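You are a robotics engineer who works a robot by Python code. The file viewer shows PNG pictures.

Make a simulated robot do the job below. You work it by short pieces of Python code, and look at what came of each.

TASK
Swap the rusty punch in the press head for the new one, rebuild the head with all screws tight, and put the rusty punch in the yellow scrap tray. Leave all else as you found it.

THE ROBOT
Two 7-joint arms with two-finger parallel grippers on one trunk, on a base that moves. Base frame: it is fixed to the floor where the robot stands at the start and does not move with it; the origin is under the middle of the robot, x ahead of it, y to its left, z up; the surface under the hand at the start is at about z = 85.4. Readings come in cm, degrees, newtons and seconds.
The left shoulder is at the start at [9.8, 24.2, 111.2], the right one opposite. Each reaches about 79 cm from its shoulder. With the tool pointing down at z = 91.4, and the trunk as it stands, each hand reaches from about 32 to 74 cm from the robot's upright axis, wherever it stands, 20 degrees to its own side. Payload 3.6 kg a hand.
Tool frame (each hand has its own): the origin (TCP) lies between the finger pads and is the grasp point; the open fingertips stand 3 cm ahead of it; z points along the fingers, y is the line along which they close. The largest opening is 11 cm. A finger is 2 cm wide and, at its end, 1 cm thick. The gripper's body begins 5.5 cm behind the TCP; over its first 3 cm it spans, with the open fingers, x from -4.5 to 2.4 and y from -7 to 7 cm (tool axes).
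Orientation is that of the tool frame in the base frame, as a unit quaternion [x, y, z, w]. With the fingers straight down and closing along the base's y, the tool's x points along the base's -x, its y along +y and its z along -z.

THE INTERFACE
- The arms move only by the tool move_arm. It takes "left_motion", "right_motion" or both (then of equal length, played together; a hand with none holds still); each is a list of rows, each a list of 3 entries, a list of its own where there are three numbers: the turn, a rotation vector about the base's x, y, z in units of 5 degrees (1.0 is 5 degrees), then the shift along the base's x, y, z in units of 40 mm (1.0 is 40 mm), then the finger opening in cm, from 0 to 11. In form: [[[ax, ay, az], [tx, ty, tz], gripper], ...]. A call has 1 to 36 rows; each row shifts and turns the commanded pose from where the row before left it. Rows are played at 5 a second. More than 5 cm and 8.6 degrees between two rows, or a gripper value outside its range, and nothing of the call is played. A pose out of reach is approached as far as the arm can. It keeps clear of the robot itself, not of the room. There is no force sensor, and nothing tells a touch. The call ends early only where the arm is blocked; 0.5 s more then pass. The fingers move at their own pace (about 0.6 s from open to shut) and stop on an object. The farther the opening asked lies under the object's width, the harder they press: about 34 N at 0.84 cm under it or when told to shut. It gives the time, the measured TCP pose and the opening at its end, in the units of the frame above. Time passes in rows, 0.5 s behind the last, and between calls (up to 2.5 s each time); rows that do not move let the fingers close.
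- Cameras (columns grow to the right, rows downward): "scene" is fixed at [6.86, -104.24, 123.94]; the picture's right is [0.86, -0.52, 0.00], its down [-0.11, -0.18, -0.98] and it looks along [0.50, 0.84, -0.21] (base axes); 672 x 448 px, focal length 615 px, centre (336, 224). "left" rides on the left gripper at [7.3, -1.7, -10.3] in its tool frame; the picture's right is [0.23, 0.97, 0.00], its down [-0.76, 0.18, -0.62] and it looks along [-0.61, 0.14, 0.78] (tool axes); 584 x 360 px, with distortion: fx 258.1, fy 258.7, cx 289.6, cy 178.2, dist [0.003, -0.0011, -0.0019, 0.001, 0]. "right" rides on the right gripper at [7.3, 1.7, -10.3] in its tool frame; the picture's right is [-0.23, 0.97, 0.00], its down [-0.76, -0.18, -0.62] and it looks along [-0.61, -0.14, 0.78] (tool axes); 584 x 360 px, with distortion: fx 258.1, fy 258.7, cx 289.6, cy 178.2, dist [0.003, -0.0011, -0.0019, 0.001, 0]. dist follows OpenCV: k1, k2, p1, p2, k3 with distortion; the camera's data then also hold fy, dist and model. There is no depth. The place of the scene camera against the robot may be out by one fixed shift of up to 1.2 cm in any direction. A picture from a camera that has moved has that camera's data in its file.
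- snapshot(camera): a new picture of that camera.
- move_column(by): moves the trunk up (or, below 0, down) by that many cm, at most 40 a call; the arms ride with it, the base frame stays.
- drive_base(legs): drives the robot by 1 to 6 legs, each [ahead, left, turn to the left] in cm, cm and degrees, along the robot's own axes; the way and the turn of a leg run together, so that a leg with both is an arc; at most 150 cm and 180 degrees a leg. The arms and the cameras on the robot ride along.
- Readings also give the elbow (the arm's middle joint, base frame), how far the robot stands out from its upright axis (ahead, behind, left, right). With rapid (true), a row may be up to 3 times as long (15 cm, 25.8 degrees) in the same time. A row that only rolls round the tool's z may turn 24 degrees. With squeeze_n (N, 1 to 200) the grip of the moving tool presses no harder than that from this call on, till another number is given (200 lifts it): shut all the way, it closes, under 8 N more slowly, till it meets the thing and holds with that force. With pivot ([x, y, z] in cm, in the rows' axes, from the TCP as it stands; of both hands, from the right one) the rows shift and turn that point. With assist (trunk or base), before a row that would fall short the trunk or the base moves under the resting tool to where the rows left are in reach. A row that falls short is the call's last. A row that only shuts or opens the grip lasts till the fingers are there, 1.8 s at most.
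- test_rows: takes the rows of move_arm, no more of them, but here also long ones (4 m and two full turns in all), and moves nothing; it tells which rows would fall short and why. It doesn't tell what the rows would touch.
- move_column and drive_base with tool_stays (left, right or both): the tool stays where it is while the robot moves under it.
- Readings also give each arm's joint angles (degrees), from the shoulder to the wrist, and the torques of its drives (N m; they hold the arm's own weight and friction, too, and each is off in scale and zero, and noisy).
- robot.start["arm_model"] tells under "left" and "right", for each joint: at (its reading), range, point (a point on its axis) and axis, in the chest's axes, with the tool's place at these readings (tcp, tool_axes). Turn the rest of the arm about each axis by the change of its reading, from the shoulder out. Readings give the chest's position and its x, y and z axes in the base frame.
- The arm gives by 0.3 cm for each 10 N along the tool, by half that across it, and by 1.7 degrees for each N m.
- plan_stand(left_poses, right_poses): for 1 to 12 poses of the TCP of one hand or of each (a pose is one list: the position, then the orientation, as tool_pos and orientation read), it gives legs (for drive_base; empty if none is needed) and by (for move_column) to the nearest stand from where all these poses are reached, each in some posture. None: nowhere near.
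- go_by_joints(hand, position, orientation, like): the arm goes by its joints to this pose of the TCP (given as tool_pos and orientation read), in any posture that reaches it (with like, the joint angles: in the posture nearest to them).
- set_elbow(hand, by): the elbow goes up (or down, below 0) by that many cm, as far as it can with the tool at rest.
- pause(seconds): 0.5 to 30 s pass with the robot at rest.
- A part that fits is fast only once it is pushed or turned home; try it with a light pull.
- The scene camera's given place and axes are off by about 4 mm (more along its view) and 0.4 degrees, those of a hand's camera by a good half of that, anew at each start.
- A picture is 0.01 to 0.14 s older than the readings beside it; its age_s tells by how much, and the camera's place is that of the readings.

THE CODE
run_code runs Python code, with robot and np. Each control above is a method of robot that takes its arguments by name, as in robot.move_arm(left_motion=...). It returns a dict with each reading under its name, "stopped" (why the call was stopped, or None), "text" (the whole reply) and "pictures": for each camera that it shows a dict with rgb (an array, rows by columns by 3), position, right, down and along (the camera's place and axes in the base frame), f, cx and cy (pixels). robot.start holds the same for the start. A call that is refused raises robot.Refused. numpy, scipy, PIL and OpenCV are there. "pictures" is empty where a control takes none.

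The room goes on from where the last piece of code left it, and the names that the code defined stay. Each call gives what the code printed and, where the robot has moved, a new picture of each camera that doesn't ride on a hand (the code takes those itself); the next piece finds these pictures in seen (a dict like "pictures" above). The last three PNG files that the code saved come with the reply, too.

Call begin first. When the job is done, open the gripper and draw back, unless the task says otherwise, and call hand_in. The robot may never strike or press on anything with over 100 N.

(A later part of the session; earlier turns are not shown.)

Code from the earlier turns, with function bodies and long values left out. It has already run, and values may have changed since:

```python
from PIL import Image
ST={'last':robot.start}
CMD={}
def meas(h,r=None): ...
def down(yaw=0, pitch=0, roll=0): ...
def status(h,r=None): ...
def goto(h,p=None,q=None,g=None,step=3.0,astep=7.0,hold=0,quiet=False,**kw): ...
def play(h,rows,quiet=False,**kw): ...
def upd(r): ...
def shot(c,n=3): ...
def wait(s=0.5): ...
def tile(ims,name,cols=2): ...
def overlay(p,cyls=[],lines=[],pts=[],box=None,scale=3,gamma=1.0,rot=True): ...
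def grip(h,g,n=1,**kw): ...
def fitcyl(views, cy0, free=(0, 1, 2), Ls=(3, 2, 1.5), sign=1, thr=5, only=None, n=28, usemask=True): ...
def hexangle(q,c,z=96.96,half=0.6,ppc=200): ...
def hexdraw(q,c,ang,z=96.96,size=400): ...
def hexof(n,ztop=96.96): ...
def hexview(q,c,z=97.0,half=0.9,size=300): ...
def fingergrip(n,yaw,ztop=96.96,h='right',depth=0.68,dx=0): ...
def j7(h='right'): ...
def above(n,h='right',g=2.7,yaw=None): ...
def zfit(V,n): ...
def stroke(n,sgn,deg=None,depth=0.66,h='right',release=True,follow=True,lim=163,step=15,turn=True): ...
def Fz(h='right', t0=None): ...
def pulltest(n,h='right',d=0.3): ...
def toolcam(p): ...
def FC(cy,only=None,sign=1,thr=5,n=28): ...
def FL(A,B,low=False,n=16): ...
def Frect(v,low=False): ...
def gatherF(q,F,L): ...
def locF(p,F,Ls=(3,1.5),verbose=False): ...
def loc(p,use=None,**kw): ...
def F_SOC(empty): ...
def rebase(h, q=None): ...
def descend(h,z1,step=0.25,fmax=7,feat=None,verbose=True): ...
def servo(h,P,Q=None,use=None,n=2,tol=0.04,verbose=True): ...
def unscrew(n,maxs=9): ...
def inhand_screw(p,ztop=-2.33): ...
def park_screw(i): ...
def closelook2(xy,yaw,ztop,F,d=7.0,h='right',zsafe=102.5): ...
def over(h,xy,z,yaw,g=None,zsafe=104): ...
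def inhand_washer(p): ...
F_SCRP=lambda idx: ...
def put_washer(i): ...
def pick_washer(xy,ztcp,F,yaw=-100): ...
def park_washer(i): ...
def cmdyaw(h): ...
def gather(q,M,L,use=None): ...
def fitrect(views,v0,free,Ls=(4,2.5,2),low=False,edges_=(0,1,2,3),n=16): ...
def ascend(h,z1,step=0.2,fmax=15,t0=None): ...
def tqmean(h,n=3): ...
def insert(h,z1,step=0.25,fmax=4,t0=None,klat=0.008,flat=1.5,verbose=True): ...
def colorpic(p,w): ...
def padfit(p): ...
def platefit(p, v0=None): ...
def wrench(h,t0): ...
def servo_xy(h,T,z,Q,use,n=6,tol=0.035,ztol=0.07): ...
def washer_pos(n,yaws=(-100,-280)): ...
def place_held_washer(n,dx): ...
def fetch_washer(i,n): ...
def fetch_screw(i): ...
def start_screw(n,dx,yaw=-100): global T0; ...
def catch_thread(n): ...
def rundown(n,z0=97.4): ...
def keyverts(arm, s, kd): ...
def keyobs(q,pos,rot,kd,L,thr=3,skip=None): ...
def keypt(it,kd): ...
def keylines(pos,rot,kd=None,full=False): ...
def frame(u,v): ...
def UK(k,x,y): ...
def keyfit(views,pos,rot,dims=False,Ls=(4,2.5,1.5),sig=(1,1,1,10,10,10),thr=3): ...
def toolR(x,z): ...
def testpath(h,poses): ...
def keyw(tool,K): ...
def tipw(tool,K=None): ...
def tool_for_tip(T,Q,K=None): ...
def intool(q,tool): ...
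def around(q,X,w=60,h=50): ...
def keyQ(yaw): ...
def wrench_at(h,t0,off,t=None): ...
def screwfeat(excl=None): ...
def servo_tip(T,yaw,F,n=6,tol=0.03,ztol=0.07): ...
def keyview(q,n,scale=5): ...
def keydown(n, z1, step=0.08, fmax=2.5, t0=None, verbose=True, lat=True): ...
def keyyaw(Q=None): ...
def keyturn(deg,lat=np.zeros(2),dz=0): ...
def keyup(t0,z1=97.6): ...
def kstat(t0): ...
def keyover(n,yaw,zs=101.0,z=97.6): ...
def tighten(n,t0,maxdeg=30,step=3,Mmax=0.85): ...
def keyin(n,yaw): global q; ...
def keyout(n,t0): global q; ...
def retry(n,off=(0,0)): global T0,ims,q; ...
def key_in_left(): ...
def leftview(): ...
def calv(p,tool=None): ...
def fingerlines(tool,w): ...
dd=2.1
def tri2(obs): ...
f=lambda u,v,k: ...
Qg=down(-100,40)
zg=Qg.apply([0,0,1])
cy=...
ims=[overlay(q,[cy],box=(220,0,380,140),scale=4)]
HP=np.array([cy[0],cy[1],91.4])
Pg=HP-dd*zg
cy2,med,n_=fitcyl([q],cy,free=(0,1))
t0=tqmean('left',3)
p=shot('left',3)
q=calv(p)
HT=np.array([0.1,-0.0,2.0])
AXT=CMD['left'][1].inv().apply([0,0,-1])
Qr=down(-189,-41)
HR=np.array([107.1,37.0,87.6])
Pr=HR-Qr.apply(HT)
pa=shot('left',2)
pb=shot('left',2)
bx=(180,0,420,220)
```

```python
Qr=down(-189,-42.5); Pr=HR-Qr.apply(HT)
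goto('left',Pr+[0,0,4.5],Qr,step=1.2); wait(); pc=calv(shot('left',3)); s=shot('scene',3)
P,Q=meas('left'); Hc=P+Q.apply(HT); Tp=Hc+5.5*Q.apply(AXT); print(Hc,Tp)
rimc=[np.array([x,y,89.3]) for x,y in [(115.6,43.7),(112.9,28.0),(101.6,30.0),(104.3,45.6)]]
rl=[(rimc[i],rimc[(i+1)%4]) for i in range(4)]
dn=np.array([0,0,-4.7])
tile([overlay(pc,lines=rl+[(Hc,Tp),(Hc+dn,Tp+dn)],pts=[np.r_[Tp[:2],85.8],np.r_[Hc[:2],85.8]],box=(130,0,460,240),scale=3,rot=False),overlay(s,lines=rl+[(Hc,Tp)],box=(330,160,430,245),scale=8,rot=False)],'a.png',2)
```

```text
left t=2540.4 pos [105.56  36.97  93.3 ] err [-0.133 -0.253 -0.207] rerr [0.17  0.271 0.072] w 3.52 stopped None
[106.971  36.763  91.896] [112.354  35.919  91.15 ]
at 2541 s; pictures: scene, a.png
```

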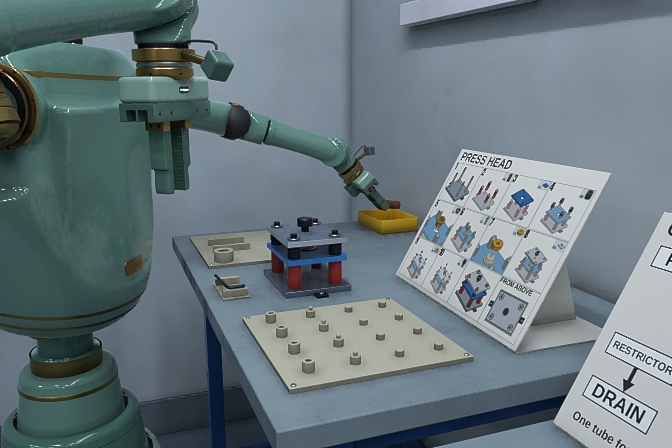

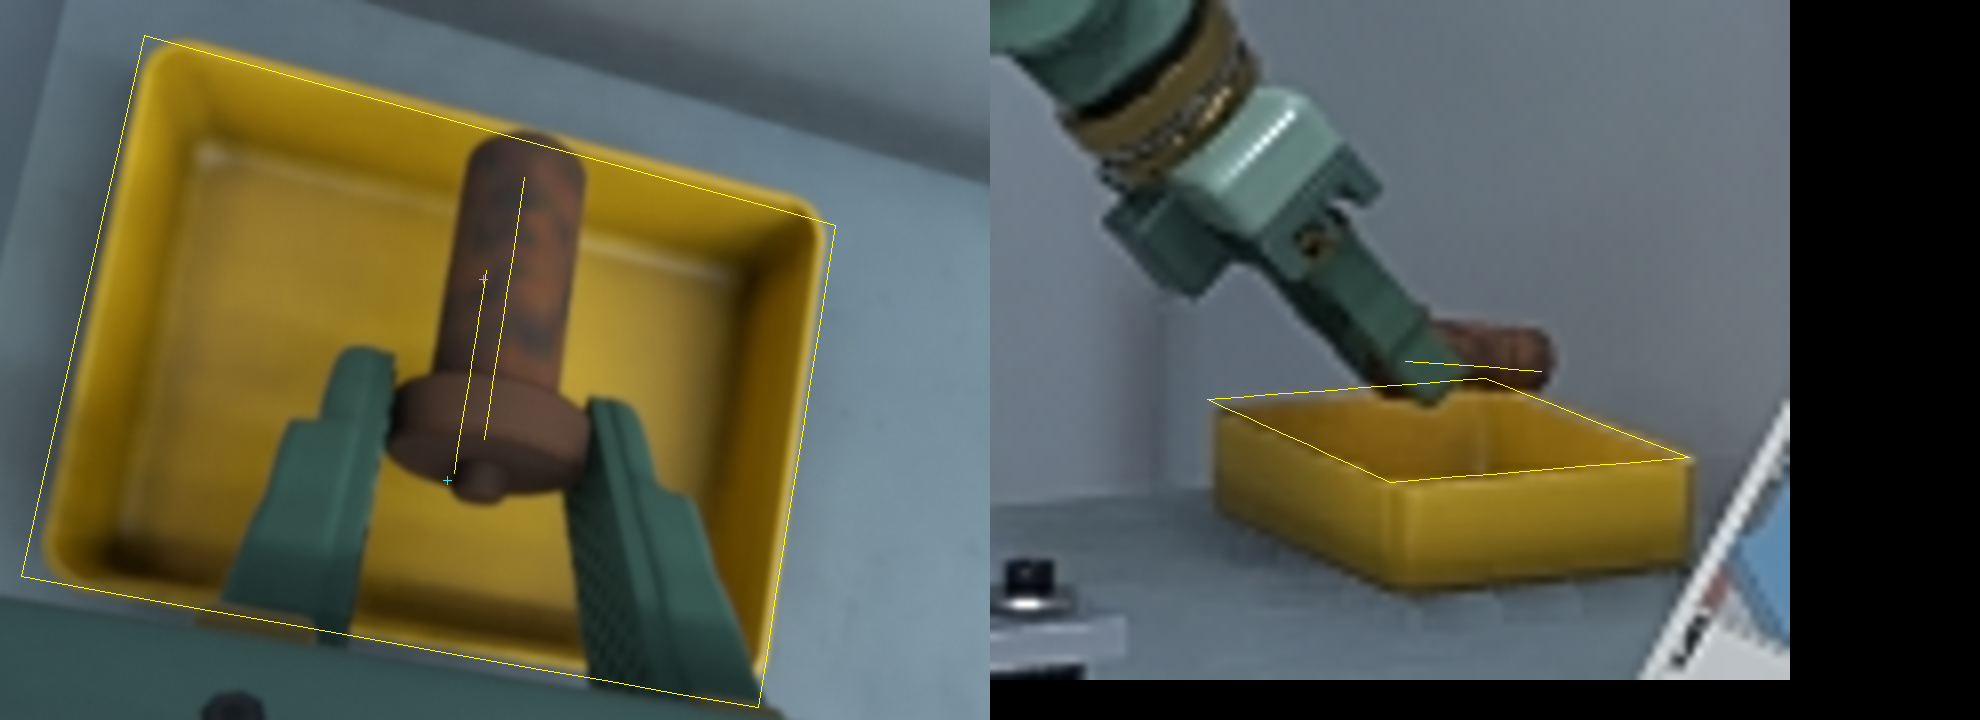

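```python
goto('left',CMD['left'][0]+[0.1,0,-2.6],step=0.7,quiet=True); wait()
ok=insert('left',Pr[2]-0.5,step=0.2,fmax=2.0)
P,Q=meas('left'); print(ok,P+Q.apply(HT),P+Q.apply(HT+5.5*AXT))
pc=calv(shot('left',3)); s=shot('scene',3)
tile([overlay(pc,lines=rl,box=(110,0,480,260),scale=2.6,rot=False),overlay(s,box=(330,160,430,245),scale=8,rot=False)],'a.png',2)
```

```text
[105.79  37.22  90.71] [105.77  36.98  90.54] [-0.8 -0.1  0.5]
   [105.79  37.22  90.51] [105.64  37.05  90.31] [-1.7 -0.1  1.2]
   [105.78  37.22  90.31] [105.7   37.    90.06] [-1.5 -0.1  1. ]
   [105.77  37.22  90.11] [105.74  37.08  89.94] [ 0.6  0.  -0.4]
   [105.77  37.22  89.91] [105.68  36.94  89.66] [-0.6 -0.3 -0.1]
   [105.77  37.22  89.71] [105.61  37.    89.5 ] [ 0.1  0.1 -0.5]
   [105.77  37.22  89.51] [105.7   37.    89.29] [-1.3 -0.1  0.6]
   [105.77  37.22  89.31] [105.78  36.92  89.11] [-1.  -0.3  0.5]
   [105.77  37.22  89.11] [105.6   36.85  88.93] [-1.1 -0.1  0.9]
   [105.77  37.22  88.91] [105.64  36.96  88.76] [-2.1 -0.4  1.5]
   [105.75  37.22  88.71] [105.67  36.84  88.51] [-0.1 -0.3  0.9]
   [105.75  37.22  88.51] [105.65  36.85  88.47] [ 2.5 -0.8  1.7]
True [107.06   36.63   87.065] [112.449  35.79   86.354]
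at 2550 s; pictures: scene, a.png
```

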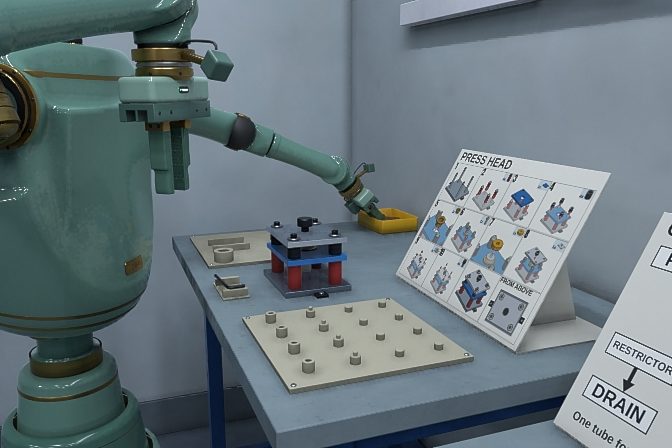

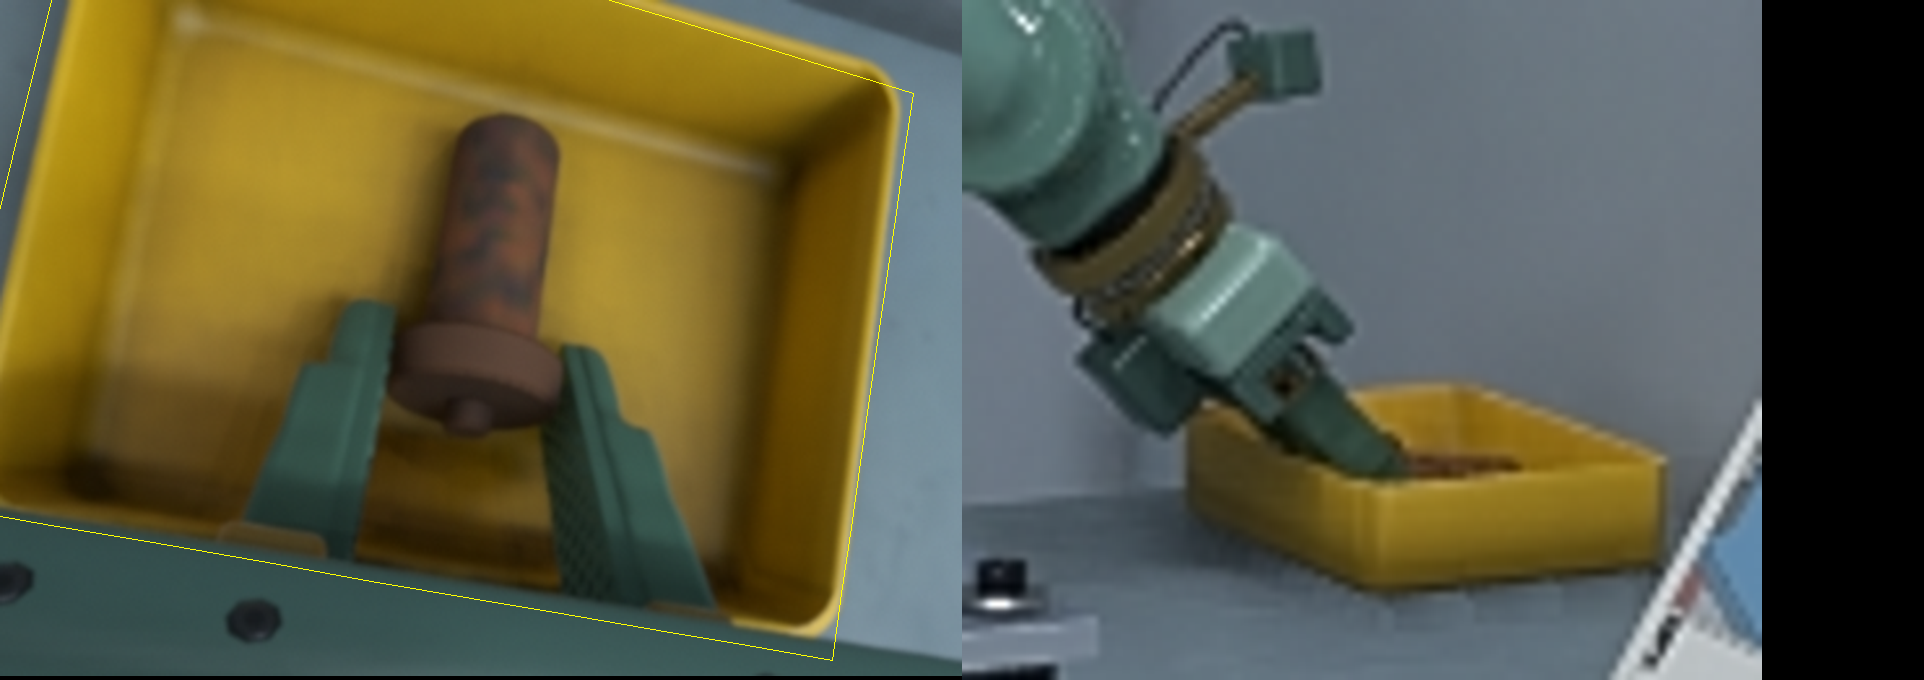

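```python
grip('left',3.9,n=2); wait(); grip('left',5.0); wait(); pd=calv(shot('left',2))
goto('left',CMD['left'][0]+[-0.3,0,1.5],step=0.5,quiet=True); goto('left',CMD['left'][0]+[-2,0,6],step=1.5,quiet=True); wait()
pe=calv(shot('left',3))
tile([overlay(pd,lines=rl,box=(110,0,480,260),scale=2.4,rot=False),overlay(pe,lines=rl,box=(110,0,480,260),scale=2.4,rot=False)],'a.png',2)
```

```text
left t=2550.9 pos [105.65  36.98  88.34] err [-0.1   -0.239 -0.167] rerr [ 0.05  -0.189  0.29 ] w 3.92 stopped None
left t=2552.0 pos [105.63  36.96  88.33] err [-0.12  -0.259 -0.177] rerr [ 0.05  -0.189  0.29 ] w 5.07 stopped None
at 2556 s; pictures: scene, a.png
```

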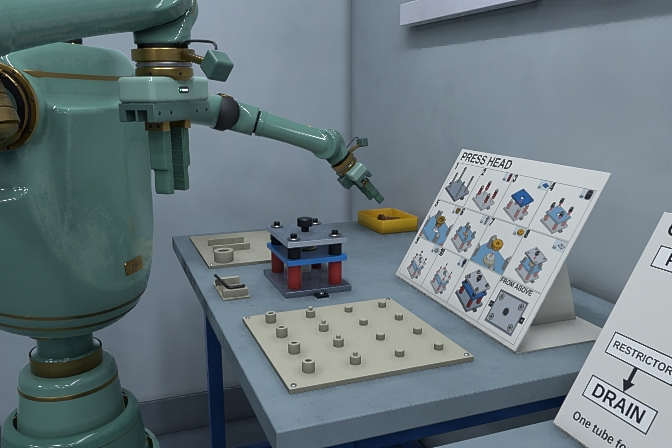

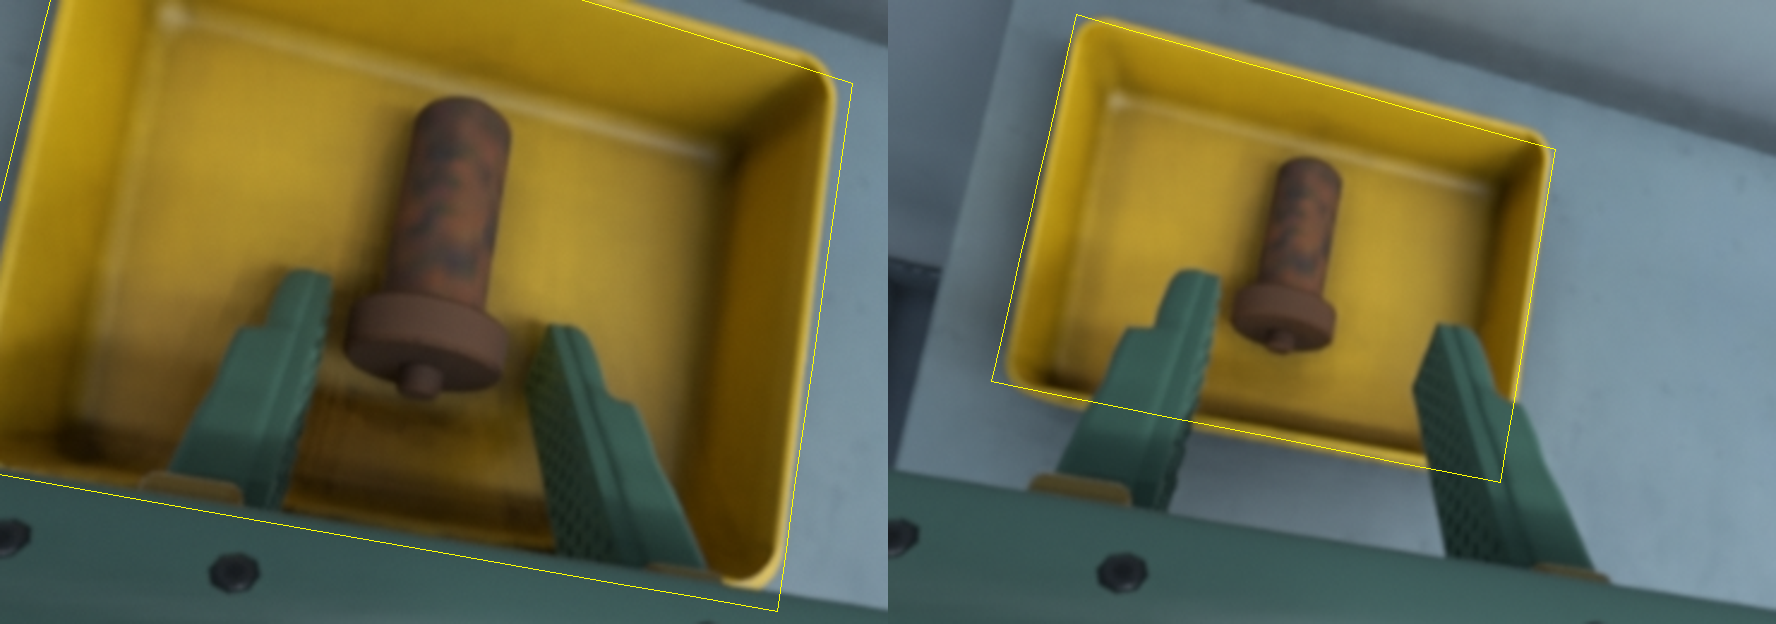

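```python
goto('left',CMD['left'][0]+[-4,0,8],quiet=True); wait(); pf=shot('left',2)
goto('left',(86,32,108),down(-178,0),astep=5.5,quiet=True); goto('left',(72,26,108),down(-100,0),quiet=True)
goto('left',(68,19,99),down(-100,40),astep=5.5,g=9,step=2); wait(); side=shot('left',3)
goto('left',(68,19,110),down(-100,0),astep=5.5,step=2,quiet=True); goto('left',(64.3,1,110),down(-100,0),step=2.5); wait(); top=shot('left',3)
tile([overlay(side,box=(120,0,460,230),scale=2.8,gamma=.7),overlay(top,box=(120,0,460,230),scale=2.8,gamma=.9)],'a.png',2)
```

```text
left t=2563.9 pos [67.89 18.72 98.78] err [-0.11 -0.28 -0.22] rerr [ 0.164  0.219 -0.275] w 9.01 stopped None
left t=2568.5 pos [ 64.13   0.59 109.73] err [-0.17 -0.41 -0.27] rerr [0.249 0.06  0.022] w 9.01 stopped None
at 2569 s; pictures: scene, a.png
```

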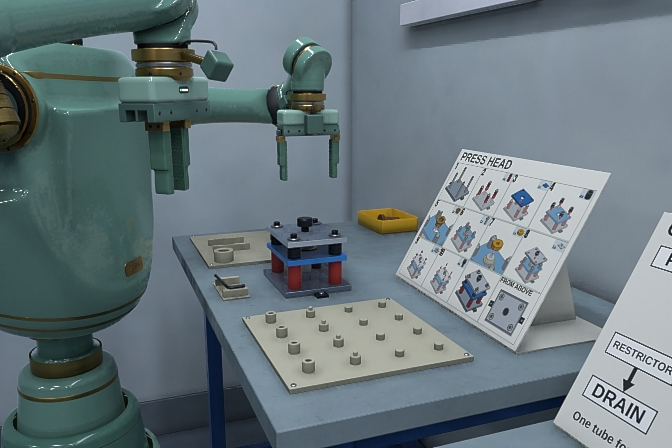

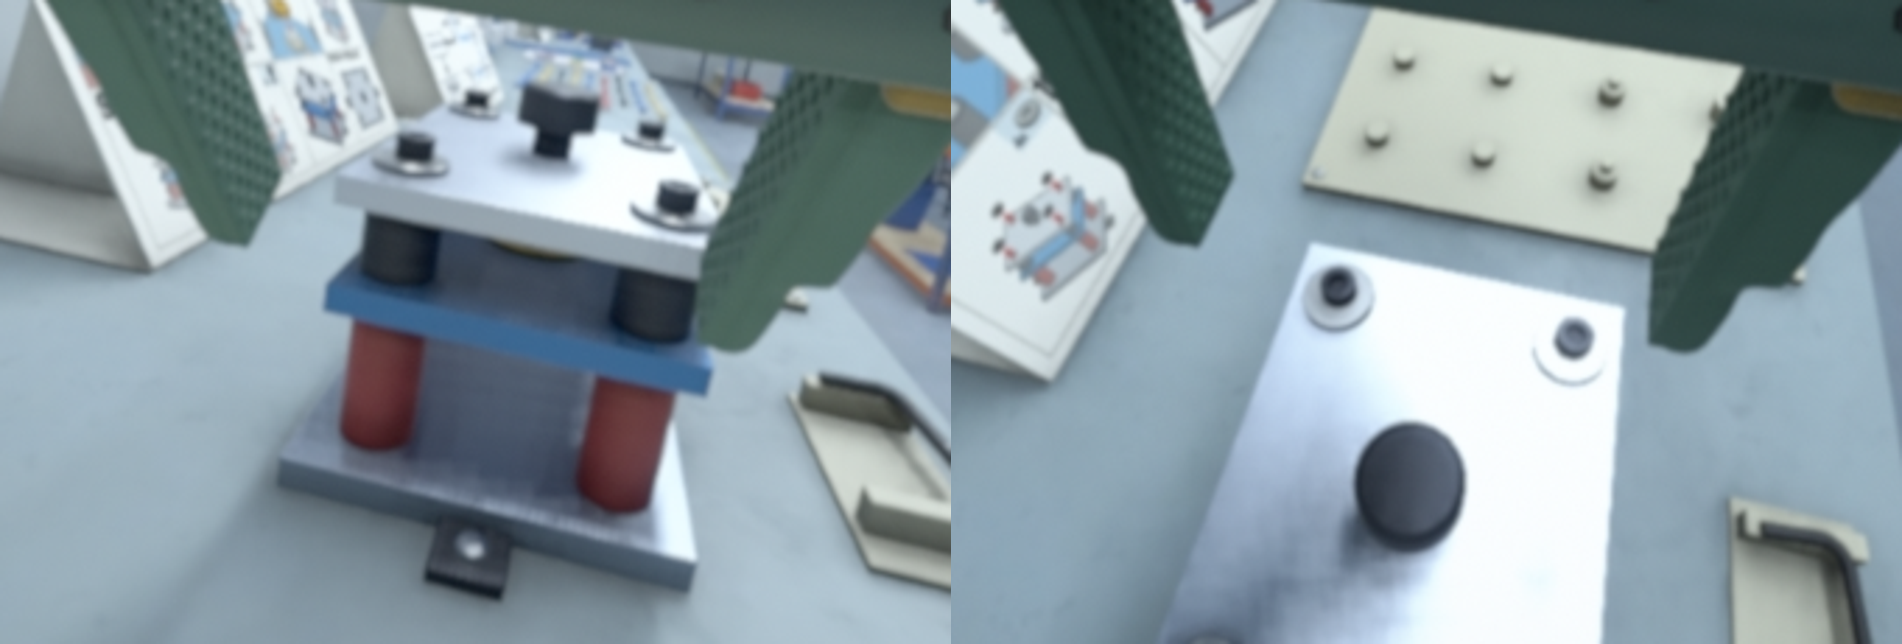

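```python
goto('left',(64,6,116),down(-100),quiet=True); goto('left',(54,14,118),down(-90),g=11,quiet=True); grip('right',11,n=2); wait(2)
r=robot.drive_base(legs=[[-12,-6,0]]); upd(r)
robot.pause(seconds=5)
s=shot('scene',4); s0=robot.start['pictures']['scene']['rgb']
b=(165,140,625,400)
A=Image.fromarray(s0).crop(b).resize((920,520),Image.BICUBIC); B=Image.fromarray(s['rgb']).crop(b).resize((920,520),Image.BICUBIC)
b2=(255,205,365,305)
A2=Image.fromarray(s0).crop(b2).resize((572,520),Image.BICUBIC); B2=Image.fromarray(s['rgb']).crop(b2).resize((572,520),Image.BICUBIC)
tile([A,B,A2,B2],'a.png',2); status('left'); status('right')
```

```text
right t=2572.6 pos [ 27.86 -32.52 114.83] err [ 0.03 -0.01 -0.11] rerr [-0.  0.  0.] w 10.98 stopped None
stopped None [] [6.27, 17.88, -41.0] [9.58, 14.76, 121.53]
left t=2576.3 pos [ 41.04  17.15 117.87] err [0. 0. 0.] rerr [0. 0. 0.] w 11.01 stopped None
right t=2576.3 pos [ 14.92 -29.09 114.89] err [0. 0. 0.] rerr [0. 0. 0.] w 10.98 stopped None
at 2581 s; pictures: scene, a.png
```

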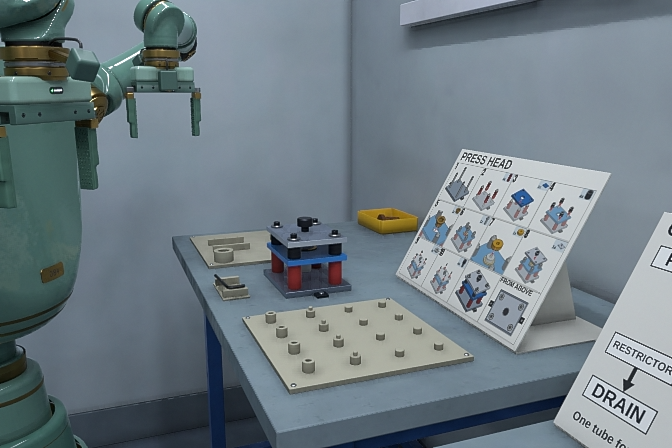

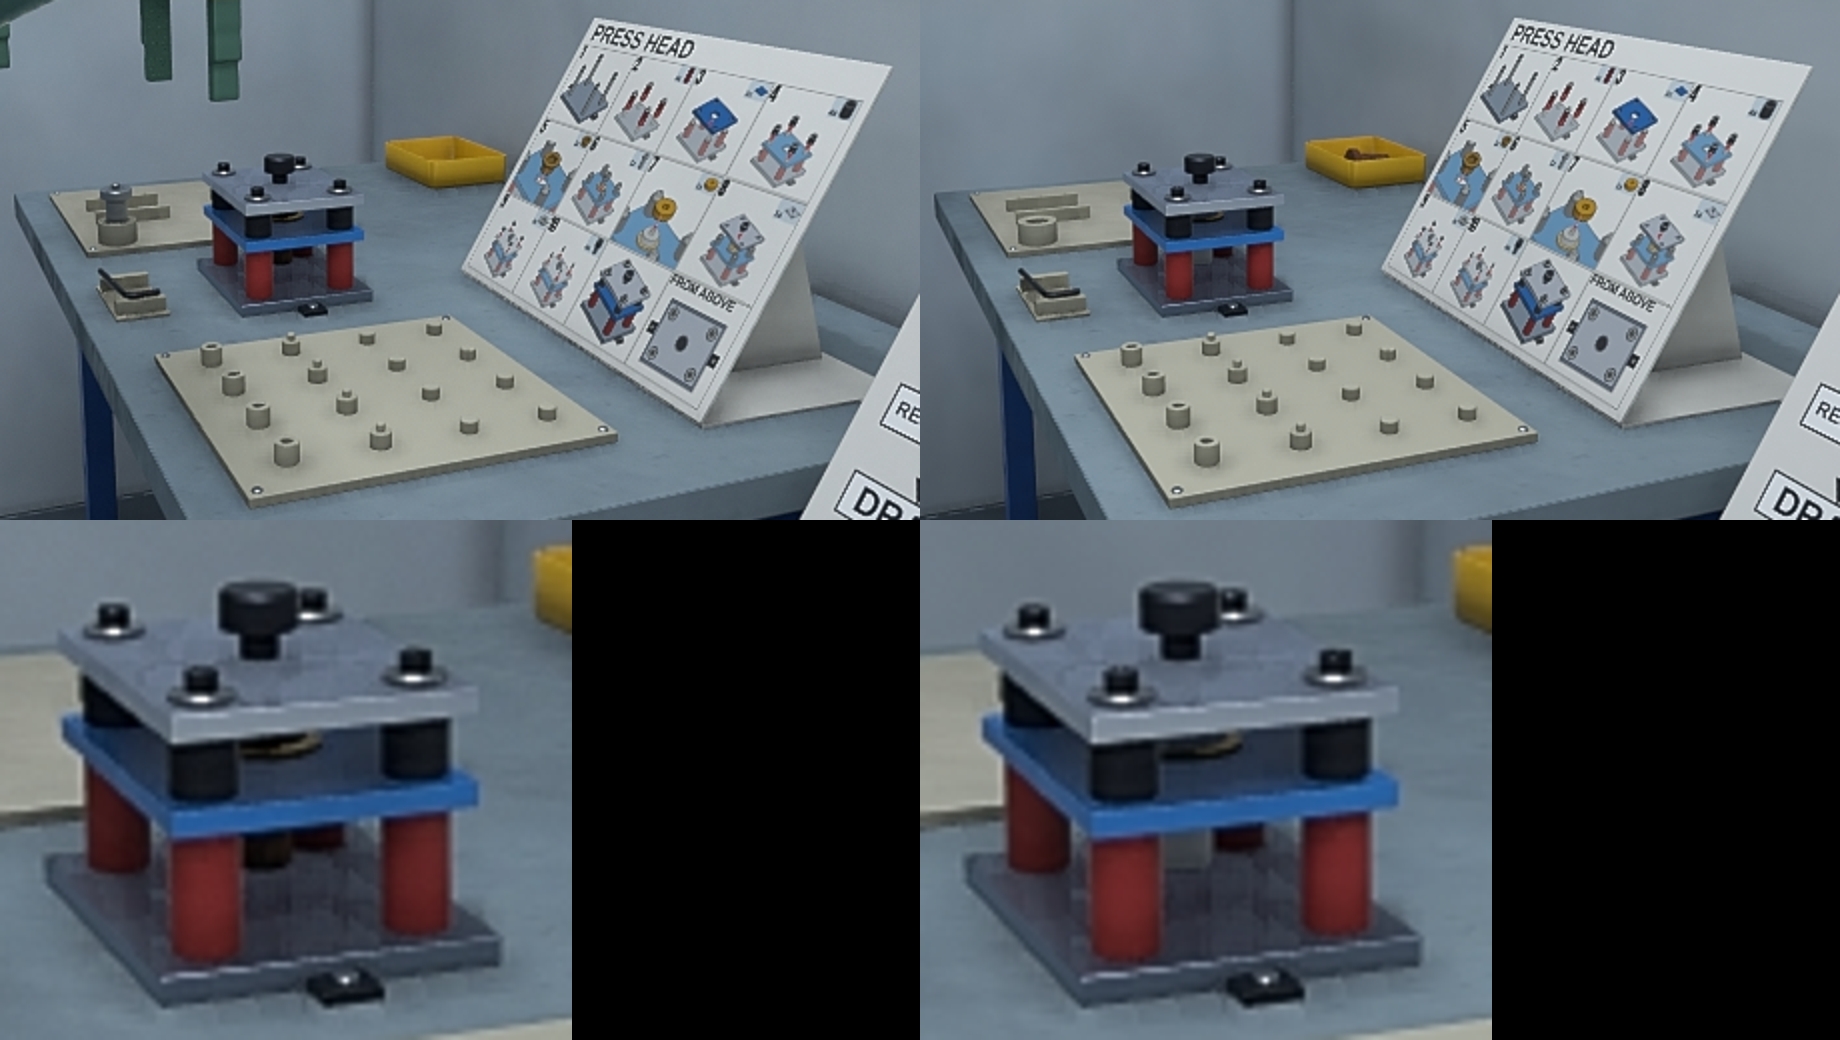

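Request:
hand_in()

```text
Handed in.
```

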